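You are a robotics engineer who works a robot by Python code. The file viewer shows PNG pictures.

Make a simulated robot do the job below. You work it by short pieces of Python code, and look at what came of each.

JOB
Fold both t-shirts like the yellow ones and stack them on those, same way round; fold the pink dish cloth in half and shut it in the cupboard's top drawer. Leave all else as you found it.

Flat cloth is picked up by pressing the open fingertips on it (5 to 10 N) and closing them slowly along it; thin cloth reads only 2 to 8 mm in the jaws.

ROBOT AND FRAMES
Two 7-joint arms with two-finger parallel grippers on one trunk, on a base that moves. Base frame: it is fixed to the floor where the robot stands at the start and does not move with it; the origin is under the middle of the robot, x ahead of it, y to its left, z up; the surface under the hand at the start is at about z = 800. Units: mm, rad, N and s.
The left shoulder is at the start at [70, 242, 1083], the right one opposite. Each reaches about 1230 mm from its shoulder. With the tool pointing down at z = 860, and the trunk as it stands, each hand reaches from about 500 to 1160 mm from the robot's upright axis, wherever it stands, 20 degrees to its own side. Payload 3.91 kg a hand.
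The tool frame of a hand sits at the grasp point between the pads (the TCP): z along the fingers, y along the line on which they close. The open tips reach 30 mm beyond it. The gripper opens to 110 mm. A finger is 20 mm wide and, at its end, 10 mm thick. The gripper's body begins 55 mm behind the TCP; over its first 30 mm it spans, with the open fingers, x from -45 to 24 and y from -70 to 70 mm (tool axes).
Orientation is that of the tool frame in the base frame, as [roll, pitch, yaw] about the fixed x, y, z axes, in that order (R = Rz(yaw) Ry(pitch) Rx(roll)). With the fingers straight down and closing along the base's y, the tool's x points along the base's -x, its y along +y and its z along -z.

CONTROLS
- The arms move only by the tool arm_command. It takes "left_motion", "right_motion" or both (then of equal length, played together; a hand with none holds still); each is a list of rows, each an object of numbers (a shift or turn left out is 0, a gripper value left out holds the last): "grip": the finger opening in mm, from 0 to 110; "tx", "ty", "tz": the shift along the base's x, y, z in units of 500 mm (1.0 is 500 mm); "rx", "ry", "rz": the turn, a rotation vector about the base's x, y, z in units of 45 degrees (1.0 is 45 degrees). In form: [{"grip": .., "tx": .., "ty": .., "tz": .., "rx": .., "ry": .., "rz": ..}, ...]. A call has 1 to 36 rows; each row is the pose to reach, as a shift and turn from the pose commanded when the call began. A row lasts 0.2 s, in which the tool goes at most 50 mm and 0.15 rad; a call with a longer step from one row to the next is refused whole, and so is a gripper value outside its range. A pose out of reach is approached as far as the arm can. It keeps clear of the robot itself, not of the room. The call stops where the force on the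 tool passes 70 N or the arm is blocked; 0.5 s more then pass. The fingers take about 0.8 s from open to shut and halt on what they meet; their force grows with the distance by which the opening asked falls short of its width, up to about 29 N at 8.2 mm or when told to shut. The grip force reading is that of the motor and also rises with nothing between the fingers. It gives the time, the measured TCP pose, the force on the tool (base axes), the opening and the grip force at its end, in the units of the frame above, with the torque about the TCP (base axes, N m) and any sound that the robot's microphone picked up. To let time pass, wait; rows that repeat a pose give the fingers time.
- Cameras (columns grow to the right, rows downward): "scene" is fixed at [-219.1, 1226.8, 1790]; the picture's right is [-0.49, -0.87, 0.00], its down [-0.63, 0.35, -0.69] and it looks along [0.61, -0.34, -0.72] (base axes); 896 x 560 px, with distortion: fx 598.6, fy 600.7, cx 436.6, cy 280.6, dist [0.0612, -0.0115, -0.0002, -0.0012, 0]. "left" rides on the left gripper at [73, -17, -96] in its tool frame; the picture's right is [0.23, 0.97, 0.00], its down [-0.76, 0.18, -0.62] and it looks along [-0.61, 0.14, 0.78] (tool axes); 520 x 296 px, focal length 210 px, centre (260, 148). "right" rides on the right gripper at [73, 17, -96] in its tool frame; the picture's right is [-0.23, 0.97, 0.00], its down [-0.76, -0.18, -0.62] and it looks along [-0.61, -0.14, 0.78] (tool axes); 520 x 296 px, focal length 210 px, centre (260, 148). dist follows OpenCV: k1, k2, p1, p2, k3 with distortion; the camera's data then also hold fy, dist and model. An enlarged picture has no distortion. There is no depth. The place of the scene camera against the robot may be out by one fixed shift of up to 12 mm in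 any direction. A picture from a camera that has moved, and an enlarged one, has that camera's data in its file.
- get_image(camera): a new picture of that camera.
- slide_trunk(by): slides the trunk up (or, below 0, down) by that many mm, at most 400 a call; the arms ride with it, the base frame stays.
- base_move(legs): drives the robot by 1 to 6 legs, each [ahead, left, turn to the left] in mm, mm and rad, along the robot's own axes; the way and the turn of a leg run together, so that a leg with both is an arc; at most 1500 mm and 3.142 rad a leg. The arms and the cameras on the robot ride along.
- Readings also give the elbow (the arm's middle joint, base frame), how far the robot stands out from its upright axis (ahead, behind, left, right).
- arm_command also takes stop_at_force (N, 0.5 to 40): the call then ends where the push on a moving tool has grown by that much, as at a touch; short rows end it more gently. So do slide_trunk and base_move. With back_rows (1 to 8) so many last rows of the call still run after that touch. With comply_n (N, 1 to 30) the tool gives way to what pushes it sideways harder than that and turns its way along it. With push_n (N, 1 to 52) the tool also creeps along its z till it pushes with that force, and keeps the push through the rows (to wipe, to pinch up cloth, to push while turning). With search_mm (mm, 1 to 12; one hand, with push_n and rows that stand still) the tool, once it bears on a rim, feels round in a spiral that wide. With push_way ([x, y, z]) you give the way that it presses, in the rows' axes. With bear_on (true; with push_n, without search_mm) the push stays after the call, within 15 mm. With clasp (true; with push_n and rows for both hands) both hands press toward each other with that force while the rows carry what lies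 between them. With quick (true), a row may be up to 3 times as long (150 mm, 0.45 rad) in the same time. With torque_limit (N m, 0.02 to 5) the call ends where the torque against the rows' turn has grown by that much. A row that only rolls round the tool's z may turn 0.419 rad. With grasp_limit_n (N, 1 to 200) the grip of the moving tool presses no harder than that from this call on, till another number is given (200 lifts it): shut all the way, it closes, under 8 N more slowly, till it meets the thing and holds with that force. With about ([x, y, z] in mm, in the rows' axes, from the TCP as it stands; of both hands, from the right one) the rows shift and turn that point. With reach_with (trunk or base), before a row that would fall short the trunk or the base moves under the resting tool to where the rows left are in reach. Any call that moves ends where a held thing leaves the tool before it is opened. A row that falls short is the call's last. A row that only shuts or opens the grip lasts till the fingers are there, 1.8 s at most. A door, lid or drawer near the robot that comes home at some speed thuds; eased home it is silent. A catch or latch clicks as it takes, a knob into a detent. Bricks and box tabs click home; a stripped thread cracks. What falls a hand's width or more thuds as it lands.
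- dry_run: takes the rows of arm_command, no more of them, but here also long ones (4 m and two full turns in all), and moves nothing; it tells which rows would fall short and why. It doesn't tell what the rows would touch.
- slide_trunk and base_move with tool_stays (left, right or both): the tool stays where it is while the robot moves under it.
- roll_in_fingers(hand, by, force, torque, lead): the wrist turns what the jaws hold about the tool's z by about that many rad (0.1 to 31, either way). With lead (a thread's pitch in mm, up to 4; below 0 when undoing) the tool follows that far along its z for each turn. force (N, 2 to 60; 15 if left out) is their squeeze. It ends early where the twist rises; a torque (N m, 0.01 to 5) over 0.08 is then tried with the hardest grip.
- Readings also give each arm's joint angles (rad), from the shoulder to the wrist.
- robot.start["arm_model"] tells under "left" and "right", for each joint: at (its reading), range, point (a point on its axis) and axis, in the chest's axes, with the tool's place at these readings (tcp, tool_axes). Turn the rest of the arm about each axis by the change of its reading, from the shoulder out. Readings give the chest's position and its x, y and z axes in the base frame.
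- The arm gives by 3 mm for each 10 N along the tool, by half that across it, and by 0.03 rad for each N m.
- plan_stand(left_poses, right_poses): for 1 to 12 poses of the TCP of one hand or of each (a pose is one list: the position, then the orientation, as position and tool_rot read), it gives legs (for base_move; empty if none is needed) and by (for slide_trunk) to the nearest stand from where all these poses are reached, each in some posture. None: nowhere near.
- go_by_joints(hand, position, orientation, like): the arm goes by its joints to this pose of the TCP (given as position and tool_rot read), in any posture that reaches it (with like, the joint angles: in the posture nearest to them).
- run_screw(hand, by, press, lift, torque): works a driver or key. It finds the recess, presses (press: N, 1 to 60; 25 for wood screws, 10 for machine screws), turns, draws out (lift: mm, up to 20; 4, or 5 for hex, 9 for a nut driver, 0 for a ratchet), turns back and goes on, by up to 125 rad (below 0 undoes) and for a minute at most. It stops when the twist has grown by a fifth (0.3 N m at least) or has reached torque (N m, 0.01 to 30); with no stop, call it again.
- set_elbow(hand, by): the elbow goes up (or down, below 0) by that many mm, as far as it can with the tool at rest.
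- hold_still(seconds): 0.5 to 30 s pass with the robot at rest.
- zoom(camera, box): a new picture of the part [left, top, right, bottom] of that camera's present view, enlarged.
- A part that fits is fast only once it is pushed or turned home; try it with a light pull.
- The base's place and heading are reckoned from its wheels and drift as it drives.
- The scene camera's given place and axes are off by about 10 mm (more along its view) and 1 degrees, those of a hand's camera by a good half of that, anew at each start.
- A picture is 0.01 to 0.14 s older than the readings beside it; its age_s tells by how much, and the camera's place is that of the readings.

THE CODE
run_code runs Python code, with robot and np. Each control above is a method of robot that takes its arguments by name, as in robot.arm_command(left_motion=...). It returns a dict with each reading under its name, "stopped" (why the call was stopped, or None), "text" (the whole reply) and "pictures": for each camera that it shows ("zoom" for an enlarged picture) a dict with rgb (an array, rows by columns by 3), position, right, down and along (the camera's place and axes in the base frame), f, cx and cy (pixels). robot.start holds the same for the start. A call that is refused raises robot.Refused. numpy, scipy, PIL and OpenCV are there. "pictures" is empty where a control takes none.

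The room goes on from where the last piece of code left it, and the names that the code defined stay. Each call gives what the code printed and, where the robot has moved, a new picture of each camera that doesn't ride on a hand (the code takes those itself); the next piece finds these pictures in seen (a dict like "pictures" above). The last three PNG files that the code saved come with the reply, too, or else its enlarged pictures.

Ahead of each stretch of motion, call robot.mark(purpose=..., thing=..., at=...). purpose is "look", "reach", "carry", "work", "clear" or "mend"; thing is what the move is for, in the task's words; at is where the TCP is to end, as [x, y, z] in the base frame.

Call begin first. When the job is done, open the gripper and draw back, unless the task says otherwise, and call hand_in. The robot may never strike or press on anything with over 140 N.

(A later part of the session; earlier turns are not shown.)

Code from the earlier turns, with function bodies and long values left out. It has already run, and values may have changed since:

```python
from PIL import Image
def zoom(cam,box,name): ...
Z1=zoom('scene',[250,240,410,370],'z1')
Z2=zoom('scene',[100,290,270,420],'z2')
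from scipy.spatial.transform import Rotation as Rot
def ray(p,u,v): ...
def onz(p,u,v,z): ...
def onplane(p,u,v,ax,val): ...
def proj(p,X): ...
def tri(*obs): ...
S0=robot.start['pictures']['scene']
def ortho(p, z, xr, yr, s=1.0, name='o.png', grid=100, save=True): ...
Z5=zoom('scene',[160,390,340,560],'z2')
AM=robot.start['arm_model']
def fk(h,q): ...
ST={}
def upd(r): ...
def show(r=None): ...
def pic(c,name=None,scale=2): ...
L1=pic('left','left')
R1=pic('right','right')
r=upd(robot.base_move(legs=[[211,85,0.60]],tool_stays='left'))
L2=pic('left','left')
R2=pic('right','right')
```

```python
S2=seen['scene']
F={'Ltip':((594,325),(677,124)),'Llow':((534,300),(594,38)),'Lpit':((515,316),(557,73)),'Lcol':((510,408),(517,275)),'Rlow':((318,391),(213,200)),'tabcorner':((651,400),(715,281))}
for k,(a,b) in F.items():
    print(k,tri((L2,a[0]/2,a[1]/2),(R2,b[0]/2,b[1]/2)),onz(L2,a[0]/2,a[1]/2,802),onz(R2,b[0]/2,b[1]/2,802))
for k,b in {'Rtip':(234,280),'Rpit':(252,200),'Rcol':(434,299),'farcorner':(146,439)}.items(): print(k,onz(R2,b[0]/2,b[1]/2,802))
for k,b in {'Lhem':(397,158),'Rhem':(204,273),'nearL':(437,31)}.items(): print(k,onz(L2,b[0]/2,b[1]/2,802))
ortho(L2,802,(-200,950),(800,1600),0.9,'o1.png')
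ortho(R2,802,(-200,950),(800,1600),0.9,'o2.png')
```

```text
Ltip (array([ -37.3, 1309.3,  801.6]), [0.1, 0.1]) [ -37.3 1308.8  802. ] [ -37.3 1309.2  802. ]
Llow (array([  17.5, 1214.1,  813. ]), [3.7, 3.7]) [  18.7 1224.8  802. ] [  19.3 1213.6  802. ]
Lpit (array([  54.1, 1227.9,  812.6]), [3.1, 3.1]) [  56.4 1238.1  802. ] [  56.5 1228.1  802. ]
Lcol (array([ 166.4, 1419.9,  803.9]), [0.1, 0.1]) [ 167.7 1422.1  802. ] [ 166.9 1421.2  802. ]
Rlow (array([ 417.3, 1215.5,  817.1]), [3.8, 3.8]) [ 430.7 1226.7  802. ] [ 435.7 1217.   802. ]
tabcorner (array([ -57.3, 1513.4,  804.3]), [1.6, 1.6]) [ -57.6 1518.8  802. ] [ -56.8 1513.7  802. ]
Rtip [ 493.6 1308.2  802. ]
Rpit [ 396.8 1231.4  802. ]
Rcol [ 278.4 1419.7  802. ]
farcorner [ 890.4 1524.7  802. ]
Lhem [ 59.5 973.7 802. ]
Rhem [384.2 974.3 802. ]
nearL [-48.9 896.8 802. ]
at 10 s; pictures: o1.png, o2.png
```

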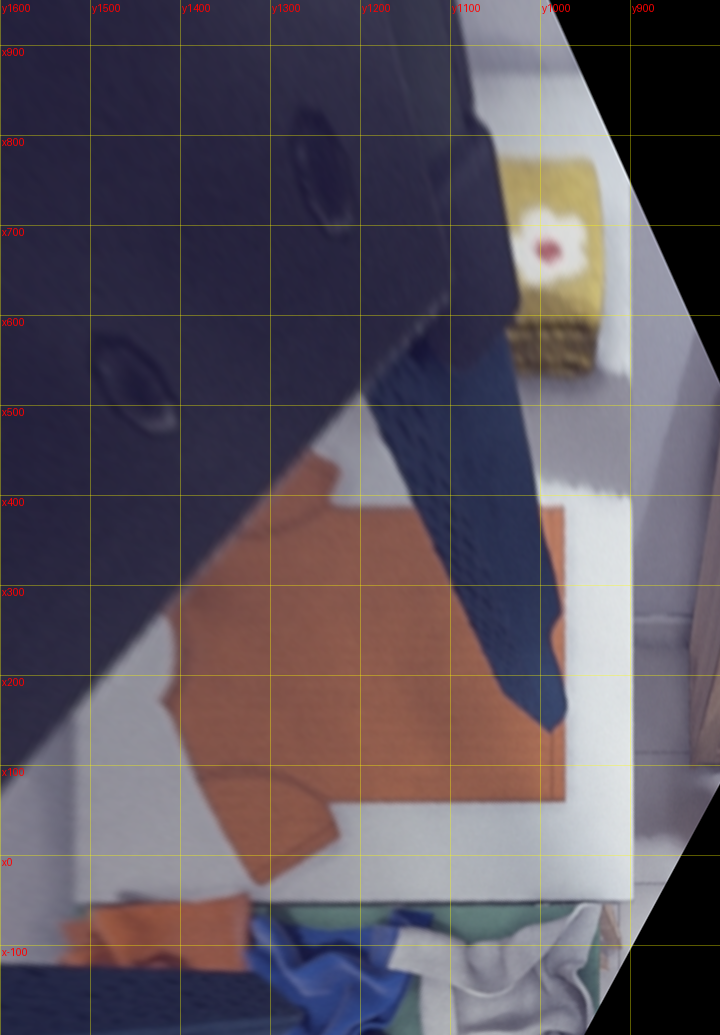

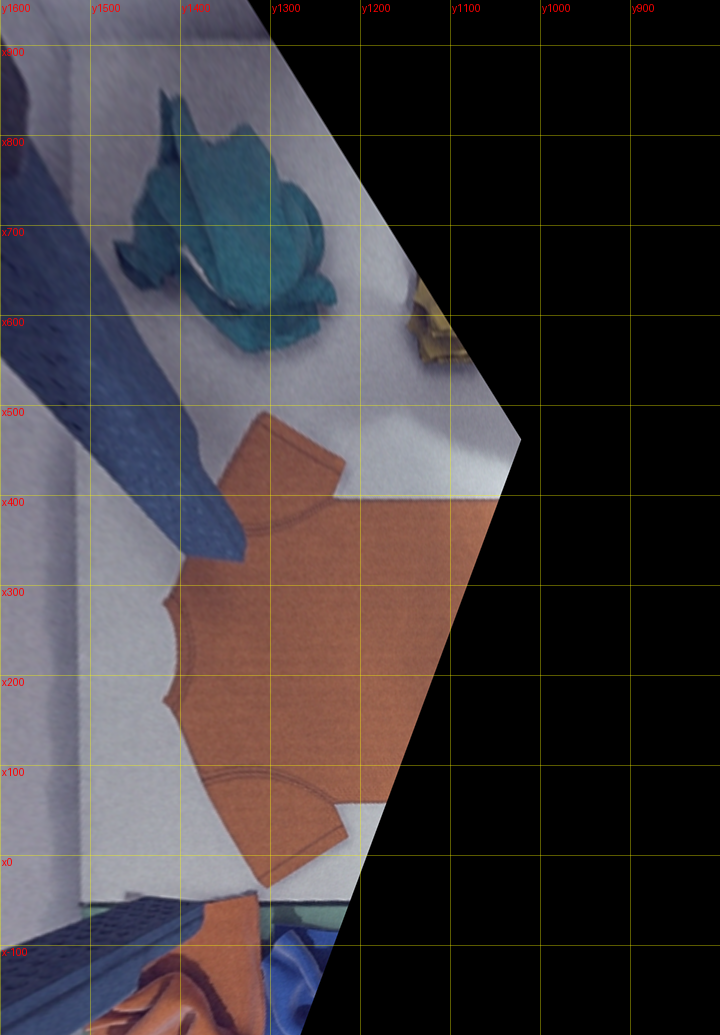

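```python
from scipy.interpolate import PchipInterpolator
def ori(az,lean=0,laz=0):
    # fingers down, camera behind as seen along az; fingers lean by 'lean' deg toward azimuth laz
    R=Rot.from_euler('z',az,degrees=True)*Rot.from_matrix(np.diag([-1.,1,-1]))
    a=np.radians(laz); ax=np.array([np.sin(a),-np.cos(a),0])
    return Rot.from_rotvec(ax*np.radians(lean))*R
def cur(h):
    return np.array(ST[h+'_position'],float),Rot.from_euler('xyz',ST[h+'_tool_rot'])
def tip(h):
    p,R=cur(h); return p+30*R.apply([0,0,1])
def K(tp,R=None,g=None): return (np.array(tp,float),R,g)
def build(h,keys,ts,ss,start=None):
    p0,R0=start if start else cur(h)
    T=[p0+30*R0.apply([0,0,1])];V=[np.zeros(3)];G=[None];Rl=R0
    for tp,R,g in keys:
        R=Rl if R is None else R; Rl=R
        v=(R*R0.inv()).as_rotvec(); n=np.linalg.norm(v)
        if n>1e-6:
            v2=v*(1-2*np.pi/n)
            if np.linalg.norm(v2-V[-1])<np.linalg.norm(v-V[-1]): v=v2
        T.append(tp);V.append(v);G.append(g)
    T=PchipInterpolator(ts,np.array(T))(ss);V=PchipInterpolator(ts,np.array(V))(ss)
    Rs=Rot.from_rotvec(V)*R0
    Pp=T-30*Rs.apply([0,0,1])
    gs=[None]*len(ss); gl=ST[h+'_grip_width']
    for i in range(1,len(ts)):
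        if G[i] is not None:
            idx=[j for j,s in enumerate(ss) if ts[i-1]<s<=ts[i]+1e-9]
            for n,j in enumerate(idx): gs[j]=gl+(G[i]-gl)*(n+1)/len(idx)
            gl=G[i]
    rows=[]
    for p,v,g in zip(Pp,V,gs):
        d=(p-p0)/500; w=v/(np.pi/4)
        row=dict(tx=float(d[0]),ty=float(d[1]),tz=float(d[2]),rx=float(w[0]),ry=float(w[1]),rz=float(w[2]))
        if g is not None: row['grip']=float(np.clip(g,0,110))
        rows.append(row)
    st=np.linalg.norm(np.diff(np.vstack([p0,Pp]),axis=0),axis=1).max()
    RR=Rot.concatenate([R0,Rs]); sr=(RR[1:]*RR[:-1].inv()).magnitude().max()
    return rows,st,sr
def plan(left=None,right=None,v=42,w=0.13,ts=None,n=None,ease=0.6):
    H={h:k for h,k in(('left',left),('right',right)) if k}
    m=len(next(iter(H.values())))
    if ts is None:
        L=np.zeros(m)
        for h,ks in H.items():
            p=tip(h);R=cur(h)[1]
            for i,(tp,R2,g) in enumerate(ks):
                R2=R if R2 is None else R2
                L[i]=max(L[i],np.linalg.norm(tp-p)/v,(R2*R.inv()).magnitude()/w,0.7); p=tp;R=R2
        ts=np.r_[0,np.cumsum(L)]
    ts=np.array(ts,float);ts=ts/ts[-1]
    for N in ([n] if n else range(1,120)):
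        u=np.arange(1,N+1)/N; ss=np.clip((1-ease)*u+ease*(u*u*(3-2*u)),0,1)
        out={h:build(h,ks,ts,ss) for h,ks in H.items()}
        if all(o[1]<=v and o[2]<=w for o in out.values()): break
    return {h+'_motion':o[0] for h,o in out.items()}
def rebase(rows,ref):
    R0=Rot.from_rotvec(np.array([ref['rx'],ref['ry'],ref['rz']])*np.pi/4);out=[]
    for r in rows:
        q=dict(r)
        for k in('tx','ty','tz'): q[k]=r[k]-ref[k]
        v=(Rot.from_rotvec(np.array([r['rx'],r['ry'],r['rz']])*np.pi/4)*R0.inv()).as_rotvec()/(np.pi/4)
        q['rx'],q['ry'],q['rz']=map(float,v);out.append(q)
    return out
def run(pl,**kw):
    N=len(next(iter(pl.values())));k=int(np.ceil(N/36));c=int(np.ceil(N/k))
    for i in range(0,N,c):
        part={h:(rows[i:i+c] if i==0 else rebase(rows[i:i+c],rows[i-1])) for h,rows in pl.items()}
        r=upd(robot.arm_command(**part,**kw))
        if r['stopped']: print('STOPPED',r['stopped']);break
    extra=[l for l in r['text'].split('\n') if not l.startswith(('left_','right_','time_s','trunk travel','robot x','stands out','chest '))]
    if extra: print('>>',extra)
    return r
def dry(pl):
    N=len(next(iter(pl.values())));idx=np.unique(np.linspace(0,N-1,min(N,36)).round().astype(int))
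    r=robot.dry_run(**{h:[rows[i] for i in idx] for h,rows in pl.items()})
    print('dry',N,'rows:',r['text'][:900]); return r
ZT=800
pl=plan(left=[K([150,985,1000],ori(90)),K([371,985,830],ori(90)),K([371,985,800]),K([320,985,850],ori(90,15,0)),K([272,985,818],ori(90,40,0))],
        right=[K([350,1290,1000],ori(90)),K([456,1300,830],ori(90)),K([456,1300,800]),K([320,1300,900],ori(90,15,0)),K([191,1300,818],ori(90,40,0))])
r=dry(pl); print([k for k in r.keys()])
```

```text
dry 36 rows: left hand would fall short: row 14, 15, 16, 17, 18, 19, 20, 21, 22, 23, 24, 25, 26, 27, 28, 29, 30, 31, 32, 33, 34, 35, 36 (row 14: joint 1, 2 at its end (1 is at the shoulder); short by 35.0 mm and 0.0 rad; another posture of the arm reaches the last pose; with reach_with the robot looks for a place from which the rows are in reach)
['stopped', 'text', 'left hand would fall short', 'pictures']
at 10 s; pictures: scene
```

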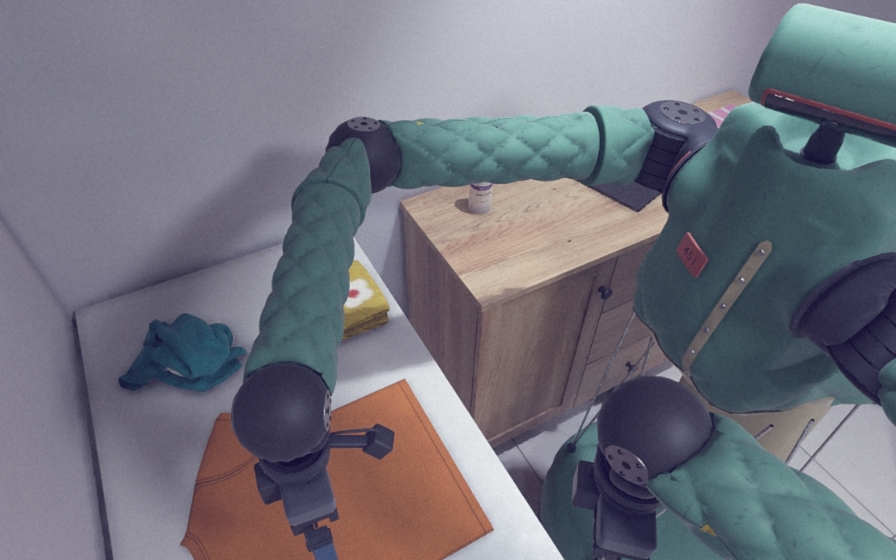

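```python
from scipy.optimize import least_squares
def chest():
    return np.array(ST['chest position'],float),np.array(ST['chest axes'],float).T
def fkw(h,q,ch=None):
    c,A=ch or chest(); p,R,pts,ax=fk(h,q)
    return A@p+c,A@R,pts@A.T+c
def ik(h,p,R,q0,ez=None,ch=None,wq=1.0):
    rg=np.array(AM[h]['range']);q0=np.clip(q0,rg[:,0]+1e-3,rg[:,1]-1e-3)
    def f(q):
        P_,R_,pts=fkw(h,q,ch)
        e=[P_-p,300*(Rot.from_matrix(R_)*R.inv()).as_rotvec(),wq*(q-q0)]
        if ez is not None: e.append([0.05*(pts[3,2]-ez)])
        return np.concatenate(e)
    s=least_squares(f,q0,bounds=(rg[:,0],rg[:,1]))
    return s.x,np.linalg.norm(s.fun[:6]),fkw(h,s.x,ch)[2]
for h in('left','right'): print(fkw(h,ST[h+'_joint angles'])[0],ST[h+'_position'])
qn=np.array([1.6,0.6,-1.5,1.9,1.67,-1.7,0.9])
q,e,pts=ik('left',np.array([371,985,900.]),ori(90),qn,ez=1170); print(np.round(q,2).tolist(),e,pts[3])
qL=q
q0=np.array(ST['left_joint angles'])
for s in np.linspace(0,1,9):
    p,R,pts=fkw('left',q0+(q-q0)*s); print(round(s,2),p,pts[3])
for tp,R in [([456,1300,800],ori(90)),([191,1300,818],ori(90,40,0)),([191,1300,818],ori(90,25,0))]:
    q,e,pts=ik('right',np.array(tp)-30*R.apply([0,0,1]),R,np.array(ST['right_joint angles']),ez=1150); print(np.round(q,2).tolist(),e,pts[3])
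```

```text
[-100.2  947.6 1170.2] [-104.3, 955.8, 1163.9]
[  90.6 1205.6 1126.5] [86.7, 1213.7, 1119.3]
[1.55, 0.22, -1.73, 1.82, 1.51, -1.41, 1.74] 0.004097391568108909 [-121.1 1030.1 1169.6]
0.0 [-100.2  947.6 1170.2] [-561.4  763.7 1300.8]
0.12 [-222.9  970.4 1150.7] [-618.4  654.3 1268.4]
0.25 [-301.9  976.6 1089.9] [-642.5  584.6 1174.8]
0.38 [-296.7  994.9 1002.1] [-627.   580.4 1053.7]
0.5 [-195.9 1031.9  929.7] [-571.   645.8  948.8]
0.62 [ -25.8 1060.6  904.4] [-480.6  760.6  898.9]
0.75 [ 160.  1049.4  915.1] [-366.8  888.   924.6]
0.88 [ 304.4 1005.6  920.4] [-242.9  988.  1022.8]
1.0 [371. 985. 900.] [-121.1 1030.1 1169.6]
[1.52, 0.55, -1.81, 1.23, 1.62, -1.31, 0.56] 0.0038286142094307793 [ 680.4  871.6 1149.3]
[1.54, -0.04, -1.97, 0.99, 1.33, -1.77, 0.9] 0.004454194192833583 [ 386.7  968.  1150. ]
[1.53, 0.07, -1.86, 1.08, 1.4, -1.64, 0.91] 0.003102926890745407 [ 444.   963.4 1149.9]
at 10 s; pictures: none, as the robot has not moved
```

```python
robot.mark(purpose='reach',thing='orange t-shirt, right sleeve',at=[456,1300,900])
run(plan(right=[K([456,1300,870],ori(90),32)])); show()
robot.mark(purpose='reach',thing='orange t-shirt, hem corner',at=[340,985,980])
q,e,pts=ik('left',np.array([340,985,980.]),ori(90),qL,ez=1190); print(np.round(q,2).tolist())
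try:
    r=upd(robot.go_by_joints(hand='left',position=[340,985,980],orientation=ori(90).as_euler('xyz').tolist(),like=q.tolist())); show()
except robot.Refused as ex: print('refused',ex)
L3=pic('left','left');R3=pic('right','right')
```

```text
>> ["right joints allow a turn about the tool's z of: [2.443, -3.491]"]
left [-104.3  955.9 1163.3] [-3.14, -0.0, -2.3] F [ 0.4 -0.1 -0.1] g 110.0 0.0 elb [-565.0, 759.0, 1297.0] q [-1.05, 1.97, 1.4, 2.31, 1.92, -1.67, 0.53]
right [ 457.4 1298.9  901.5] [3.14, -0.0, -1.58] F [0.1 0.2 0. ] g 32.2 0.0 elb [700.0, 852.0, 1140.0] q [1.48, 0.6, -1.57, 1.3, 1.51, -1.49, 0.59]
t 14.3 stopped None base [119.8, 384.8, 1.443] chest [120.8, 396.9, 1182.0]
[1.59, 0.29, -1.61, 1.89, 1.57, -1.53, 1.73]
left [340.2 985.6 979.5] [-3.14, 0.0, -1.57] F [ 0.7  0.1 -0.4] g 110.0 0.0 elb [-162.0, 1025.0, 1183.0] q [1.57, 0.29, -1.58, 1.91, 1.55, -1.56, 1.75]
right [ 458.7 1298.6  900.7] [3.14, -0.0, -1.58] F [0.1 0.1 0.1] g 32.2 0.2 elb [701.0, 852.0, 1143.0] q [1.48, 0.6, -1.58, 1.31, 1.51, -1.48, 0.59]
t 25.5 stopped None base [119.8, 384.8, 1.443] chest [125.0, 398.7, 1183.5]
at 26 s; pictures: scene, left.png, right.png
```

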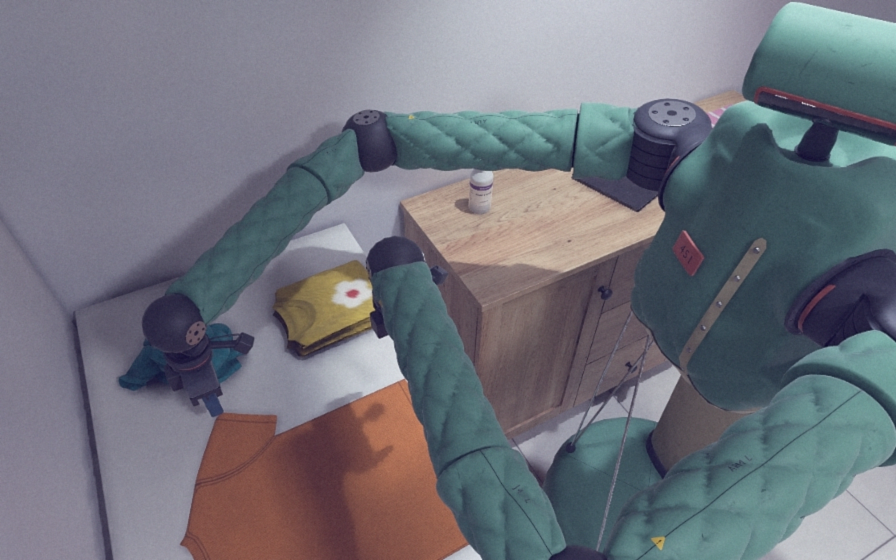

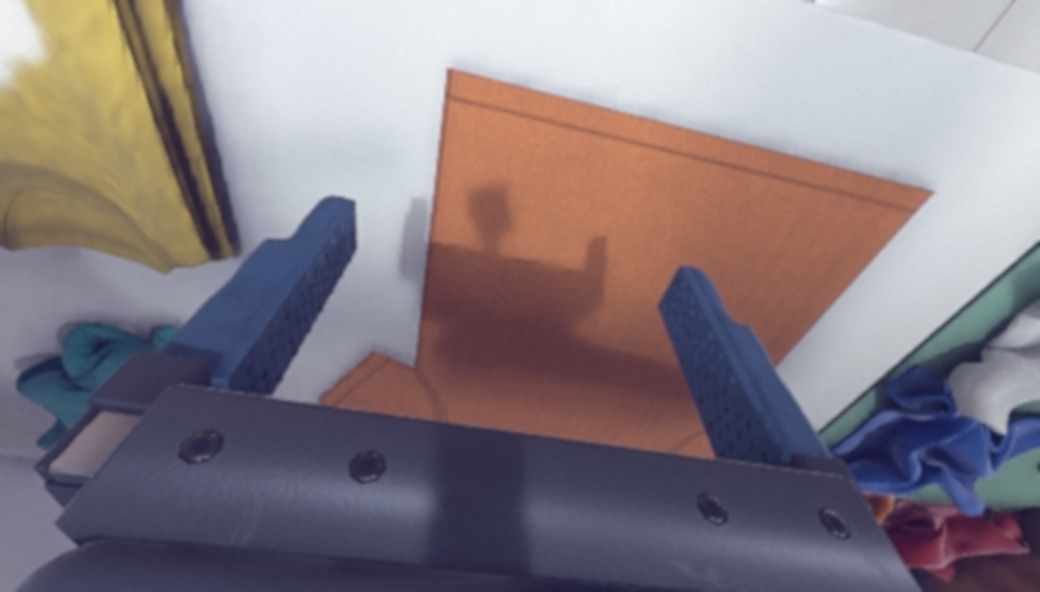

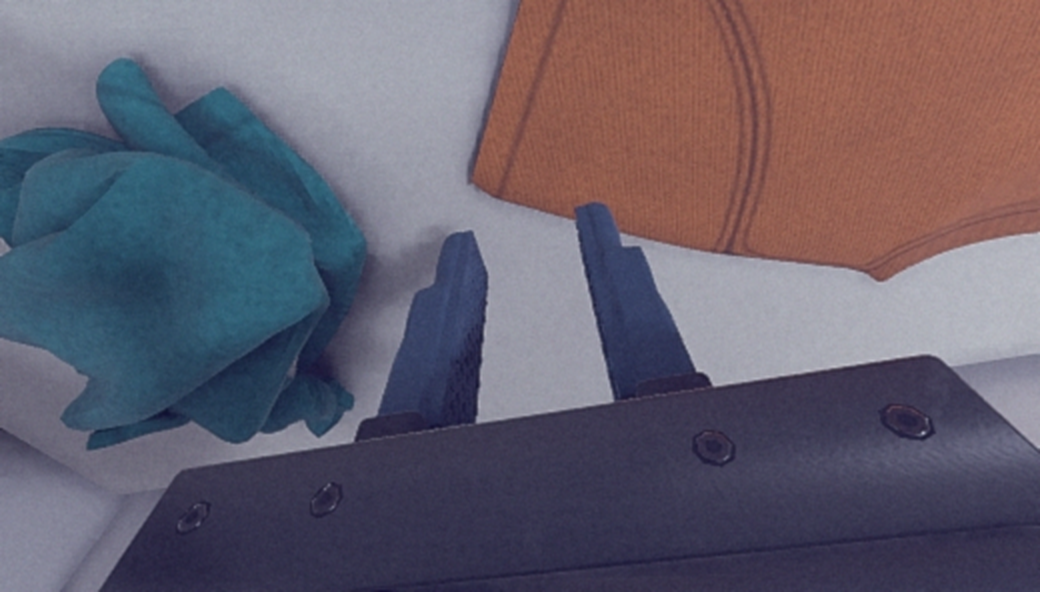

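```python
S3=seen['scene']
for h,p,w in(('left',L3,110),('right',R3,32.2)):
    P_,R_=cur(h)
    print(h,[ (2*proj(p,P_+R_.apply([a,b*w/2,30]))[0,:2]).round().tolist() for b in(-1,1) for a in(10,-10)])
obs=[]
def add(cam,p,sc,d):
    for k,(u,v) in d.items(): obs.append((cam,p,k,u/sc,v/sc))
add('left',L2,2,dict(Ltip=(594,325),Llow=(534,300),Lpit=(515,316),Lcol=(510,408),Rlow=(318,391),Lhem=(397,158),Rhem=(204,273),tabFL=(651,400),tabNL=(437,31)))
add('right',R2,2,dict(Ltip=(677,124),Llow=(594,38),Lpit=(557,73),Lcol=(517,275),Rlow=(213,200),tabFL=(715,281),Rtip=(234,280),Rpit=(252,200),Rcol=(434,299),tabFR=(146,439),tealc=(108,256)))
add('left',L3,2,dict(Rhem=(448,68),Lhem=(934,190),Rlow=(375,351),Rpit=(415,366),Rtip=(320,400)))
add('right',R3,2,dict(Rtip=(473,182),Rcol=(882,282),tealc=(223,86),tabFR=(120,495)))
add('scene',Z5,1,dict(Rtip=(347,77),Rlow=(533,86),Rpit=(527,153),Rcol=(221,504)))
add('scene',S0,1,dict(Rhem=(404,379.5),Lhem=(493.5,529),tabFR=(75,313),tabNR=(345,224)))
add('scene',Z2,1,dict(tealc=(687,330)))
def corr(p,x,local=True):
    q=dict(p);A=np.array([p['right'],p['down'],p['along']],float).T
    B=A@Rot.from_rotvec(np.radians(x[3:6])).as_matrix()
    q['position']=np.array(p['position'])+A@x[:3];q['right'],q['down'],q['along']=B.T
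    return q
names=sorted({o[2] for o in obs})
X0=np.array([next(onz(o[1],o[3],o[4],802)[:2] for o in obs if o[2]==n) for n in names])
def res(x):
    c={'left':x[:6],'right':x[6:12],'scene':x[12:18]};z=x[18];X=x[19:].reshape(-1,2);e=[]
    for cam,p,k,u,v in obs:
        zz=z+(-2 if k.startswith('tab') else 4 if k=='tealc' else 0)
        e+=list((proj(corr(p,c[cam]),[*X[names.index(k)],zz])[0,:2]-(u,v))/(0.8*max(1,p['f']/700)))
    e+=list(x[:3]/4)+list(x[3:6]/.5)+list(x[6:9]/4)+list(x[9:12]/.5)+list(x[12:15]/30)+list(x[15:18]/2)+[(z-802)/5]
    return np.array(e)
s=least_squares(res,np.r_[np.zeros(18),802,X0.ravel()],loss='soft_l1')
CAL={'left':s.x[:6],'right':s.x[6:12],'scene':s.x[12:18]}
print({k:np.round(v,2).tolist() for k,v in CAL.items()},s.x[18],np.abs(s.fun).max(),np.sqrt((s.fun**2).mean()))
LM={n:x for n,x in zip(names,s.x[19:].reshape(-1,2))};print(LM)
for h,p,w in(('left',L3,110),('right',R3,32.2)):
    P_,R_=cur(h)
    print(h,[ (2*proj(corr(p,CAL[h]),P_+R_.apply([a,b*w/2,30]))[0,:2]).round().tolist() for b in(-1,1) for a in(10,-10)])
```

```text
left [[355.0, 176.0], [356.0, 231.0], [679.0, 245.0], [655.0, 289.0]]
right [[464.0, 221.0], [481.0, 268.0], [559.0, 200.0], [568.0, 251.0]]
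{'left': [-0.33, -2.43, -2.34, 0.15, -0.63, 0.14], 'right': [-3.95, -0.39, 2.56, 0.38, 0.12, 0.36], 'scene': [4.56, 28.84, -18.21, 0.64, -0.58, -0.76]} 805.0116227804795 15.092329838774141 1.7000974696887816
{'Lcol': array([ 167.9, 1412.9]), 'Lhem': array([ 59.6, 965.4]), 'Llow': array([  20.9, 1211.5]), 'Lpit': array([  57.9, 1225.5]), 'Ltip': array([ -33.9, 1304.5]), 'Rcol': array([ 277.3, 1412.4]), 'Rhem': array([390. , 965.6]), 'Rlow': array([ 429.2, 1211.5]), 'Rpit': array([ 391.1, 1225.9]), 'Rtip': array([ 483.9, 1300. ]), 'tabFL': array([ -52.9, 1508.2]), 'tabFR': array([ 880.4, 1506.7]), 'tabNL': array([-47.9, 890.3]), 'tabNR': array([886.8, 889. ]), 'tealc': array([ 568. , 1235.9])}
left [[364.0, 188.0], [365.0, 241.0], [682.0, 253.0], [659.0, 296.0]]
right [[474.0, 224.0], [490.0, 272.0], [570.0, 202.0], [580.0, 254.0]]
at 26 s; pictures: none, as the robot has not moved
```

```python
def cpic(c,name=None,scale=2): return corr(pic(c,name,scale),CAL[c])
robot.mark(purpose='reach',thing='orange t-shirt, right side',at=[364,980,833])
run(plan(left=[K([362,980,860],ori(90),32),K([364,980,815])],right=[K([453,1294,845],ori(90)),K([452,1293,815])],v=35)); show()
r=upd(robot.arm_command(left_motion=[{}]*5,right_motion=[{}]*5,push_n=7)); show(); print(r['text'][-300:])
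print(tip('left'),tip('right'))
L4=cpic('left','left');R4=cpic('right','right')
```

```text
>> ["left joints allow a turn about the tool's z of: [4.712, -1.222]", "right joints allow a turn about the tool's z of: [2.443, -3.491]"]
left [364.  979.1 845.6] [3.14, -0.0, -1.57] F [ 0.7  0.  -0.2] g 31.6 0.1 elb [-133.0, 1022.0, 1107.0] q [1.43, 0.24, -1.7, 1.84, 1.39, -1.45, 1.75]
right [ 450.9 1293.3  845.7] [-3.14, 0.0, -1.57] F [0.  0.  0.1] g 32.2 0.0 elb [695.0, 853.0, 1119.0] q [1.43, 0.59, -1.61, 1.31, 1.48, -1.43, 0.6]
t 27.8 stopped None base [119.8, 384.8, 1.443] chest [125.2, 398.7, 1184.3]
left [363.8 979.  833.1] [3.14, -0.0, -1.57] F [-0.3  0.2  1.4] g 31.6 0.1 elb [-133.0, 1020.0, 1099.0] q [1.42, 0.23, -1.7, 1.83, 1.37, -1.44, 1.75]
right [ 450.6 1293.4  832.9] [-3.14, 0.0, -1.57] F [0.2 0.4 2.7] g 32.2 0.2 elb [693.0, 854.0, 1112.0] q [1.42, 0.58, -1.61, 1.3, 1.46, -1.42, 0.6]
t 29.2 stopped None base [119.8, 384.8, 1.443] chest [125.0, 398.4, 1184.4]
 about the tool's z of: [2.443, -3.491]
trunk travel left (down, up): [-630.0, 310.0]
robot x, y, heading: [119.8, 384.8, 1.443]
stands out: [1000.0, 270.0, 400.0, 600.0]
chest position: [125.0, 398.4, 1184.4]
chest axes: [[0.1263, 0.9919, -0.0111], [-0.992, 0.1263, 0.002], [0.0034, 0.0108, 0.9999]]
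[363.8 978.9 803.1] [ 450.8 1293.5  802.9]
at 31 s; pictures: scene, left.png, right.png
```

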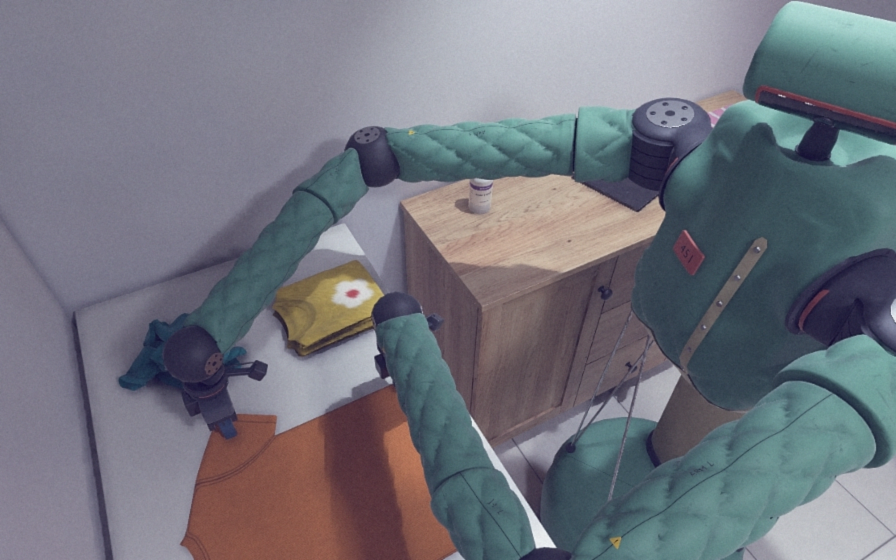

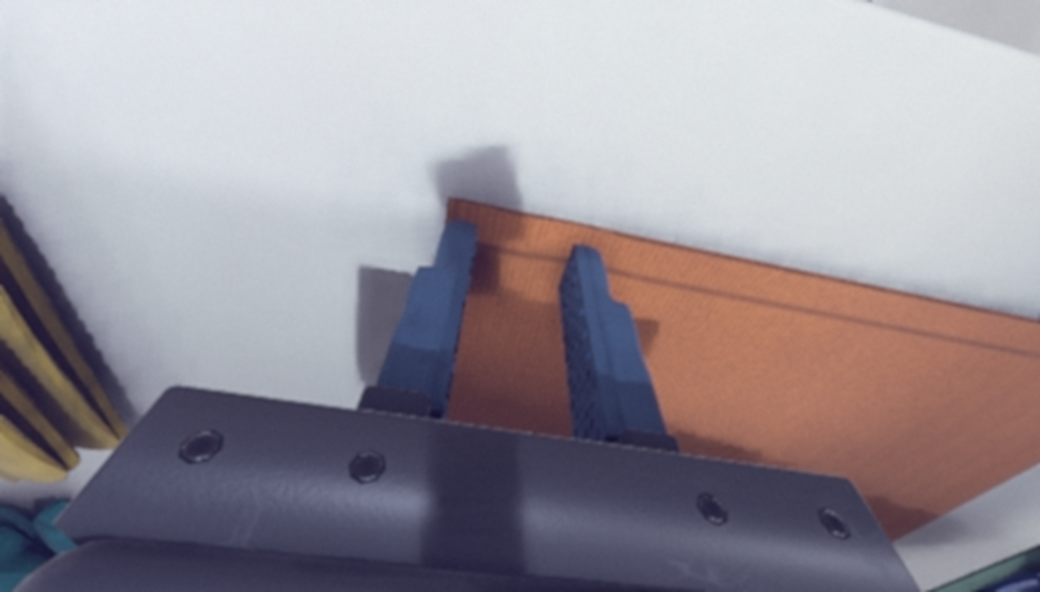

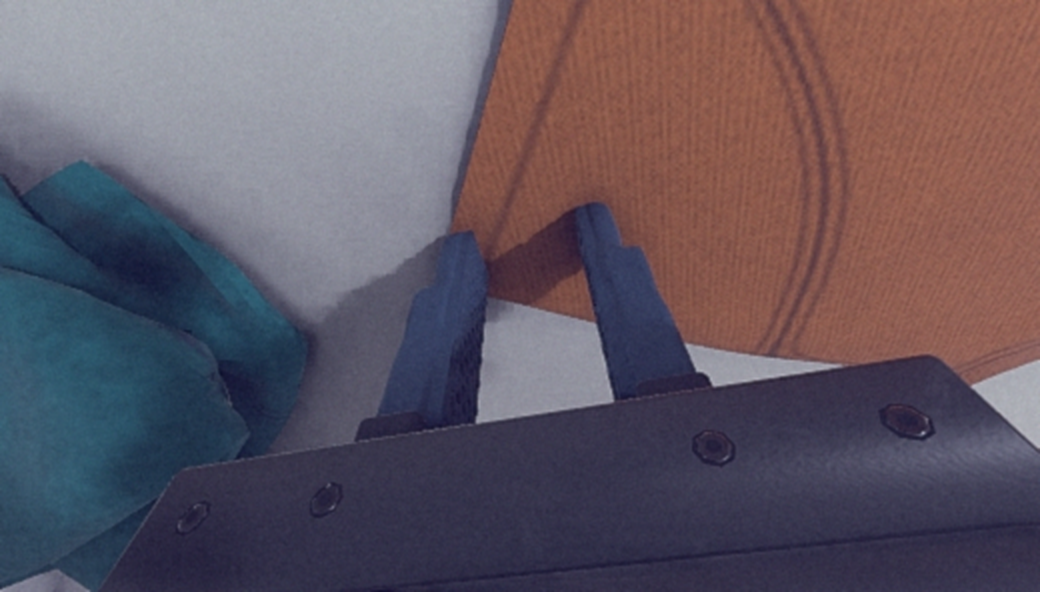

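```python
def pinch_rows(w,shift,pre=3,step=4.0):
    n=int(np.ceil(w/step));rows=[{} for _ in range(pre)]
    for i in range(1,n+1):
        s=np.array(shift,float)*i/n/500
        rows.append(dict(grip=float(w*(1-i/n)),tx=float(s[0]),ty=float(s[1])))
    return rows+[dict(rows[-1])]*2
robot.mark(purpose='work',thing='orange t-shirt, pinch right side',at=[350,979,833])
r=upd(robot.arm_command(left_motion=pinch_rows(32,[-13,0]),right_motion=pinch_rows(32,[-13,0]),push_n=7)); show()
L4=cpic('left','left');R4=cpic('right','right')
```

```text
left [350.9 979.4 832.8] [3.14, -0.0, -1.57] F [2.4 0.3 7.6] g 4.0 28.9 elb [-145.0, 1020.0, 1098.0] q [1.42, 0.26, -1.7, 1.85, 1.37, -1.45, 1.74]
right [ 438.9 1293.7  832.6] [-3.14, 0.0, -1.57] F [1.5 0.2 6.7] g 2.4 6.7 elb [687.0, 858.0, 1110.0] q [1.41, 0.57, -1.6, 1.3, 1.46, -1.42, 0.61]
t 34.3 stopped None base [119.8, 384.8, 1.443] chest [124.8, 397.3, 1184.4]
at 35 s; pictures: scene, left.png, right.png
```

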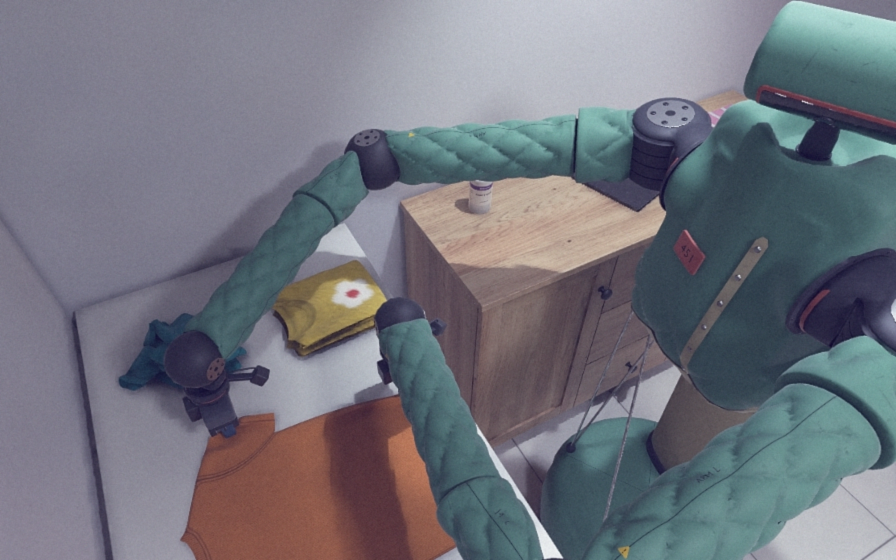

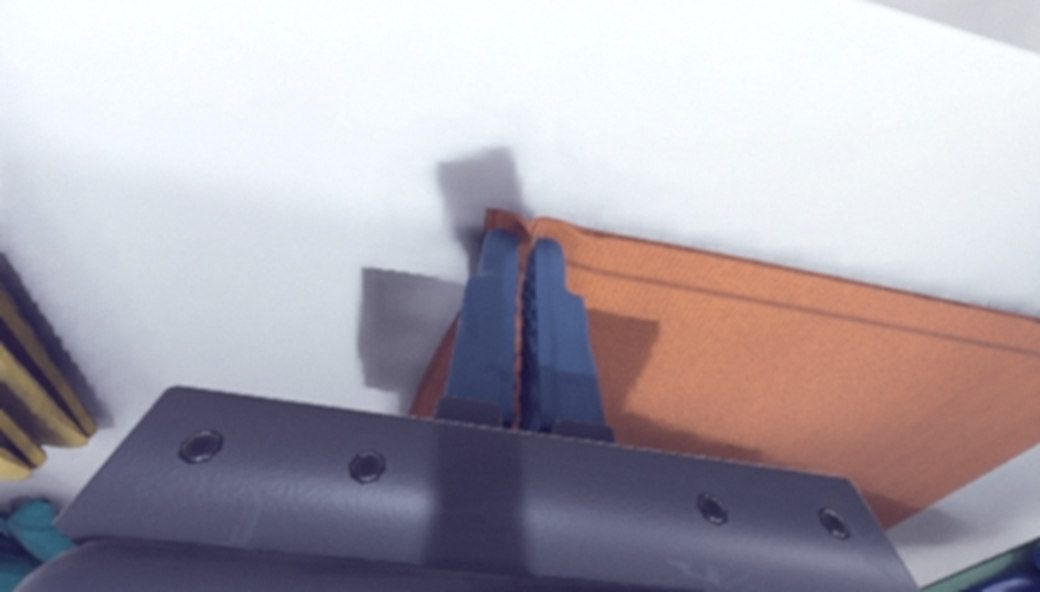

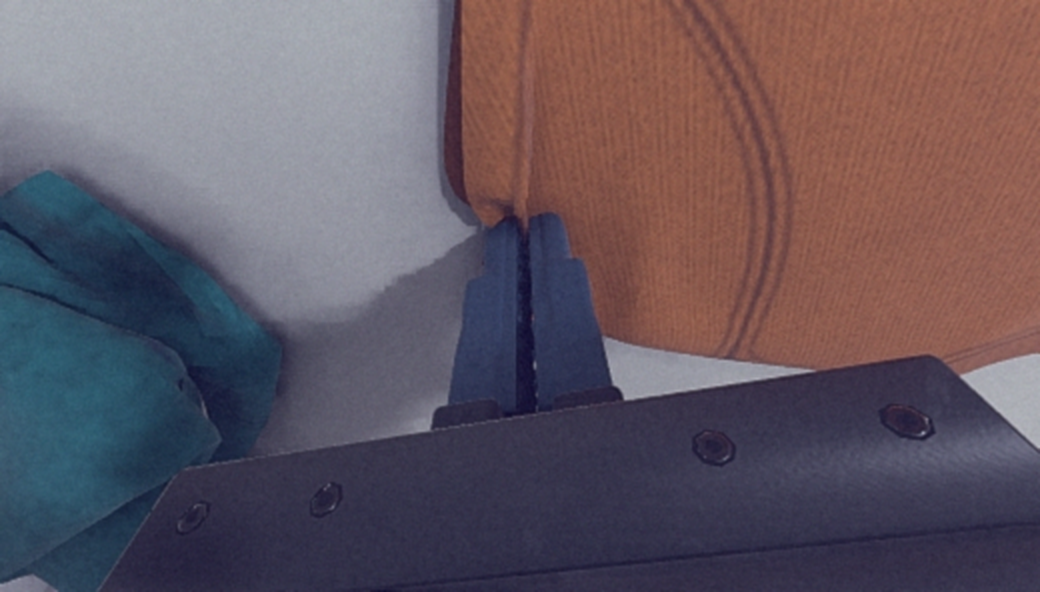

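```python
robot.mark(purpose='work',thing='orange t-shirt, fold right side in',at=[195,1293,850])
run(plan(left=[K([347,979,820],ori(90)),K([333,979,833],ori(90,5,0)),K([315,979,838],ori(90,15,0))],
         right=[K([424,1293,848],ori(90)),K([380,1293,893],ori(90,5,0)),K([320,1293,915],ori(90,15,0))],v=22)); show()
L4=cpic('left','left');R4=cpic('right','right')
```

```text
>> ["left joints allow a turn about the tool's z of: [4.712, -1.396]", "right joints allow a turn about the tool's z of: [2.269, -3.665]"]
left [306.1 979.  864.6] [-2.88, 0.0, -1.57] F [ 0.6 -0.1 -0.2] g 3.8 28.8 elb [-243.0, 1001.9, 1088.0] q [1.38, 0.44, -1.63, 2.02, 1.31, -1.26, 1.72]
right [ 310.9 1293.   940.8] [-2.88, -0.0, -1.57] F [0.  0.2 0.1] g 2.3 6.3 elb [600.0, 915.0, 1180.0] q [1.57, 0.38, -1.66, 1.33, 1.41, -1.66, 0.82]
t 37.8 stopped None base [119.8, 384.8, 1.445] chest [123.1, 398.9, 1183.0]
at 38 s; pictures: scene, left.png, right.png
```

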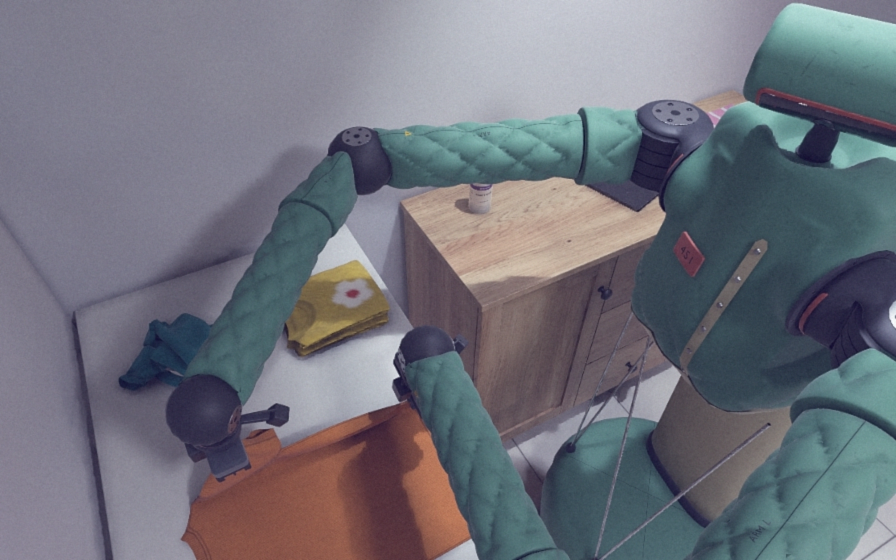

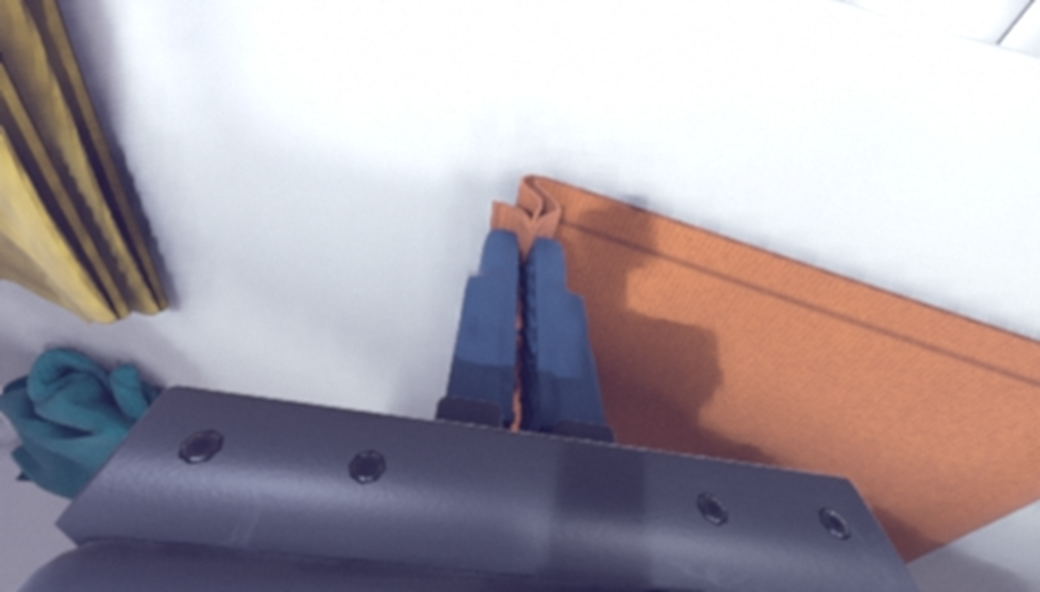

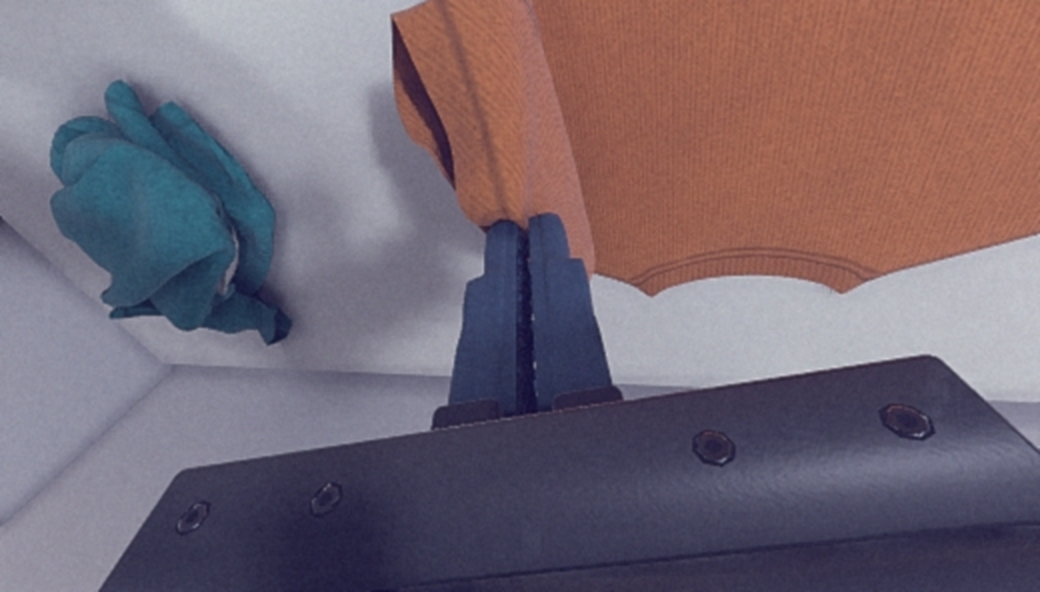

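```python
pl=plan(left=[K([297,979,832],ori(90,28,0)),K([281,979,818],ori(90,40,0))],
         right=[K([245,1293,888],ori(90,28,0)),K([193,1293,820],ori(90,40,0))],v=25)
dry(pl)
run(pl); show()
L4=cpic('left','left');R4=cpic('right','right')
```

```text
dry 9 rows: every row is in reach
>> ["left joints allow a turn about the tool's z of: [6.283, -1.571]", "right joints allow a turn about the tool's z of: [2.094, -3.84]"]
left [262.2 978.7 840.4] [-2.44, 0.0, -1.57] F [ 0.6  0.5 -0.2] g 3.7 28.9 elb [-359.0, 937.0, 1015.0] q [1.18, 0.66, -1.54, 2.12, 1.18, -0.85, 1.59]
right [ 173.4 1292.   843.4] [-2.44, 0.0, -1.56] F [-0.2  0.   0.3] g 2.3 6.4 elb [412.0, 963.0, 1143.0] q [1.52, 0.02, -1.88, 1.08, 1.24, -1.83, 0.93]
t 41.0 stopped None base [119.7, 384.8, 1.445] chest [120.0, 398.8, 1184.0]
at 41 s; pictures: scene, left.png, right.png
```

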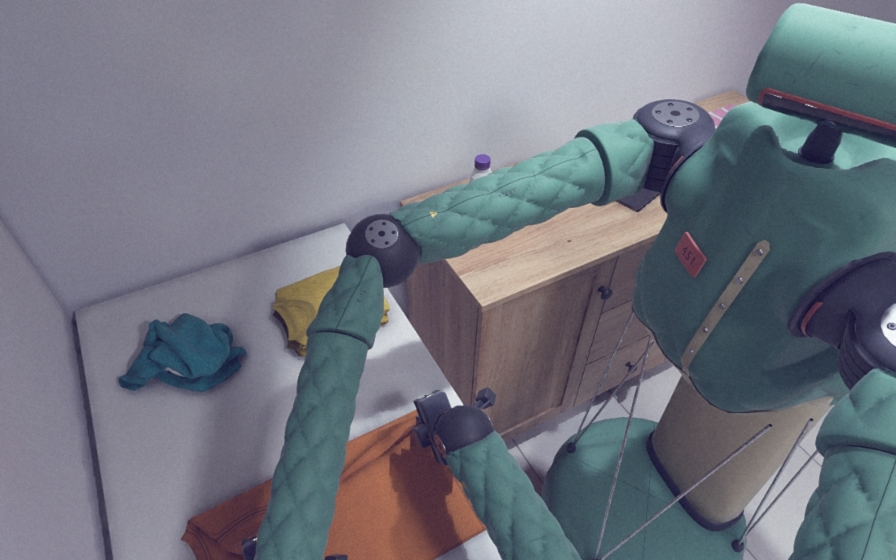

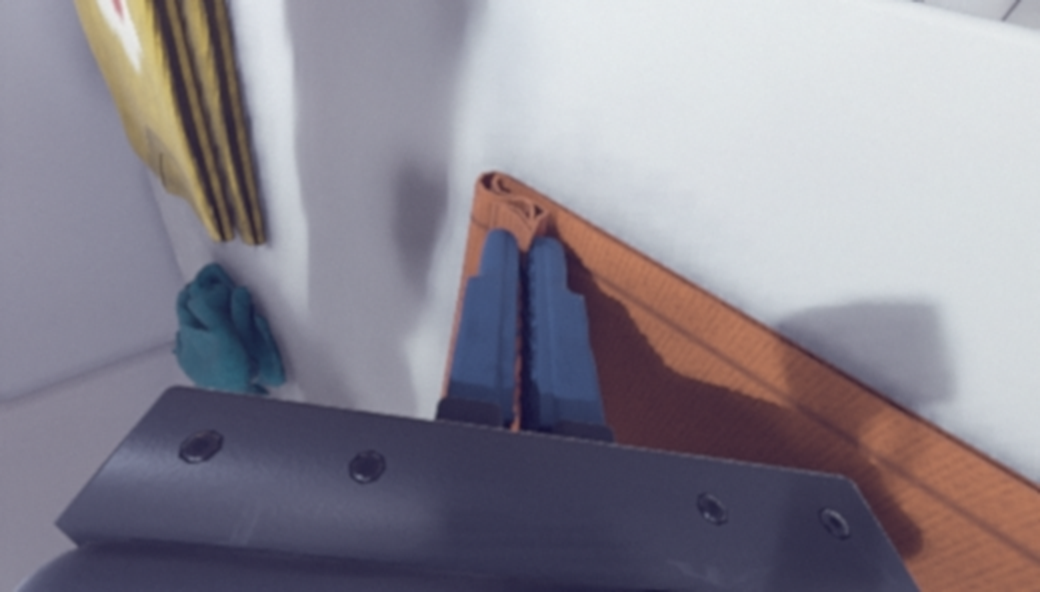

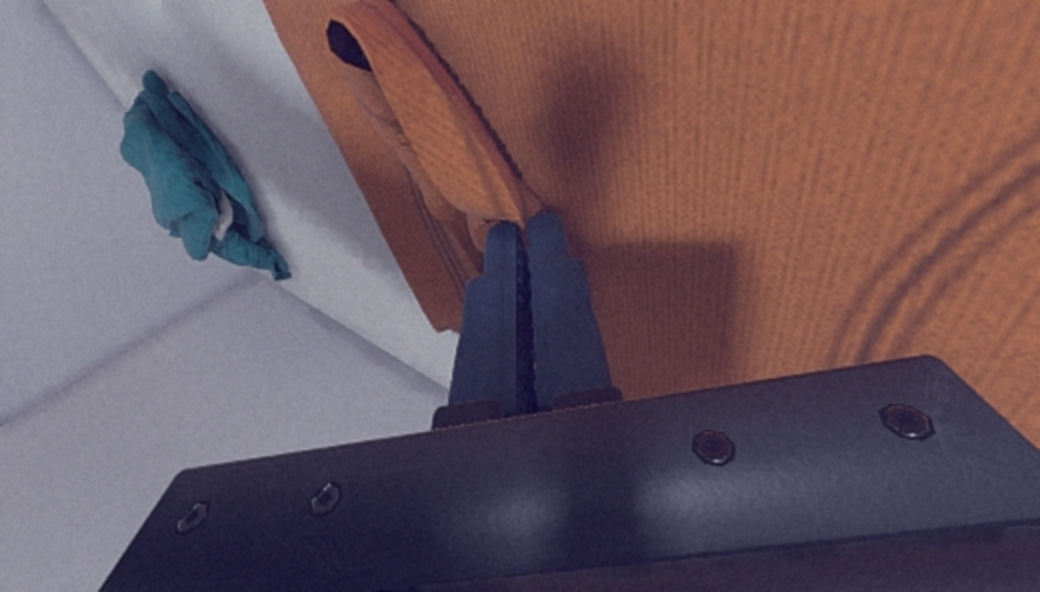

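```python
def scn(): return corr(pic('scene'),CAL['scene'])
Sx=scn()
print('L fold corner',onz(L4,478/2,175/2,810), 'R fold far',onz(R4,437/2,330/2,810),onz(R4,263/2,0,810))
ortho(Sx,808,(50,550),(900,1500),1.6,'o1.png',grid=50)
Zs=zoom('scene',[160,380,500,560],'z1')
```

```text
L fold corner [315.3 968.2 810. ] R fold far [ 313.2 1398.2  810. ] [ 324.1 1208.   810. ]
z1 (563, 896, 3) {'position': array([-218.9, 1226.7, 1790. ]), 'right': array([-0.5, -0.9,  0. ]), 'down': array([-0.6,  0.4, -0.7]), 'along': array([ 0.6, -0.3, -0.7]), 'f': 1597.6, 'cx': 726.9, 'cy': -189.6, 'age_s': 0.128}
at 41 s; pictures: o1.png, z1.png
```

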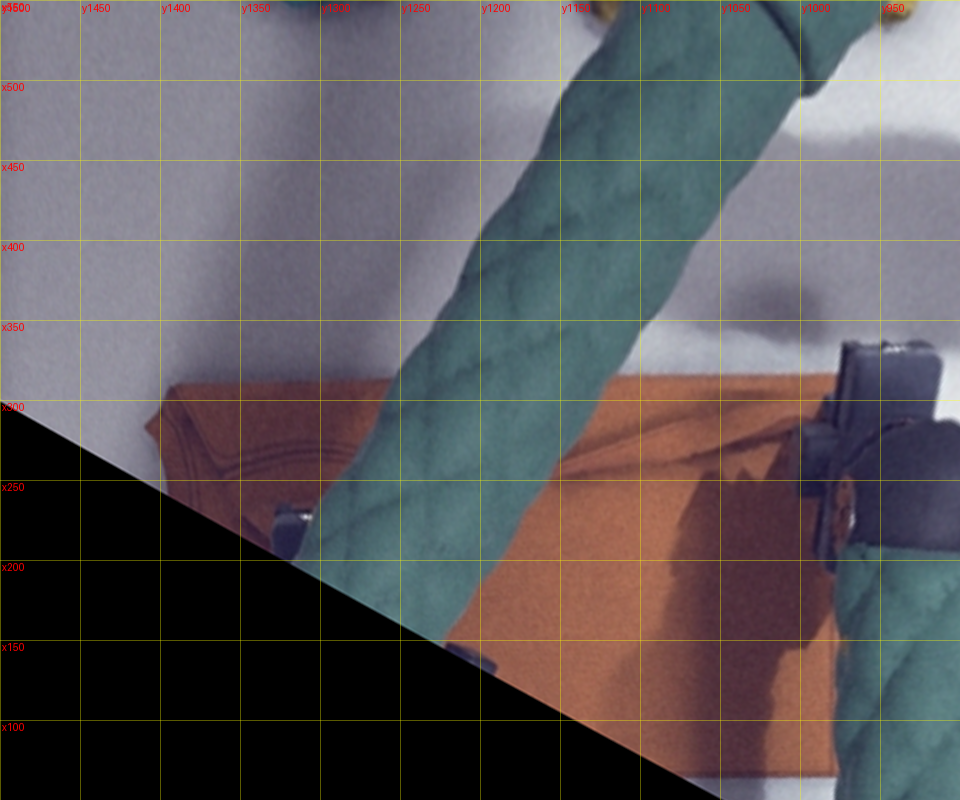

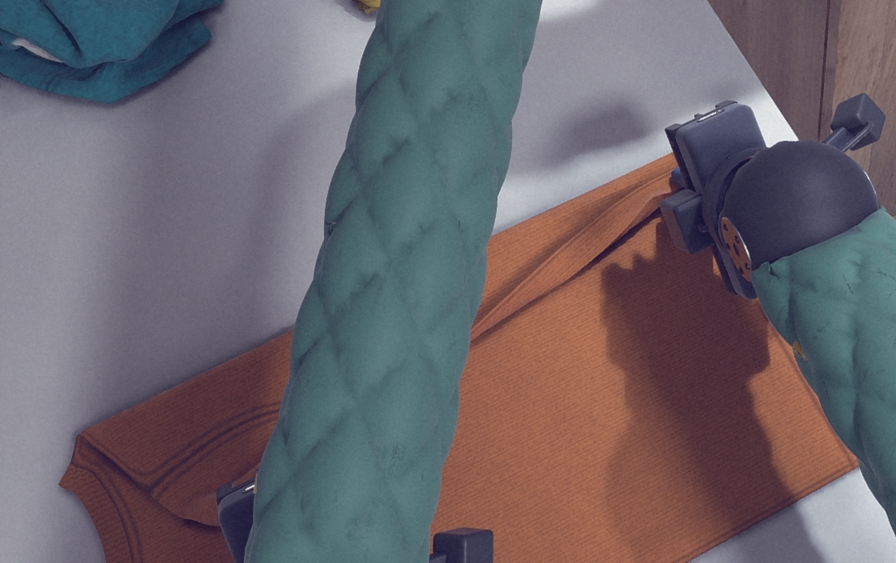

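```python
robot.mark(purpose='clear',thing='orange t-shirt',at=[250,979,845])
run(plan(left=[K([277,979,821],ori(90,35,0),24)],right=[K([188,1293,823],ori(90,35,0),24)],n=3)); show()
L4=cpic('left','left');R4=cpic('right','right')
```

```text
>> ["left joints allow a turn about the tool's z of: [6.283, -2.094]", "right joints allow a turn about the tool's z of: [2.094, -3.84]"]
left [260.1 978.5 845.6] [-2.53, 0.0, -1.57] F [ 0.8 -0.1 -0.5] g 23.9 0.0 elb [-348.0, 947.0, 1029.0] q [1.22, 0.64, -1.55, 2.12, 1.19, -0.94, 1.61]
right [ 170.2 1293.3  847.3] [-2.53, 0.0, -1.58] F [-0.1  0.3  0.2] g 24.3 0.1 elb [424.0, 962.0, 1141.0] q [1.51, 0.04, -1.83, 1.09, 1.27, -1.8, 0.94]
t 42.0 stopped None base [119.8, 384.8, 1.445] chest [120.1, 398.8, 1184.0]
at 42 s; pictures: scene, left.png, right.png
```

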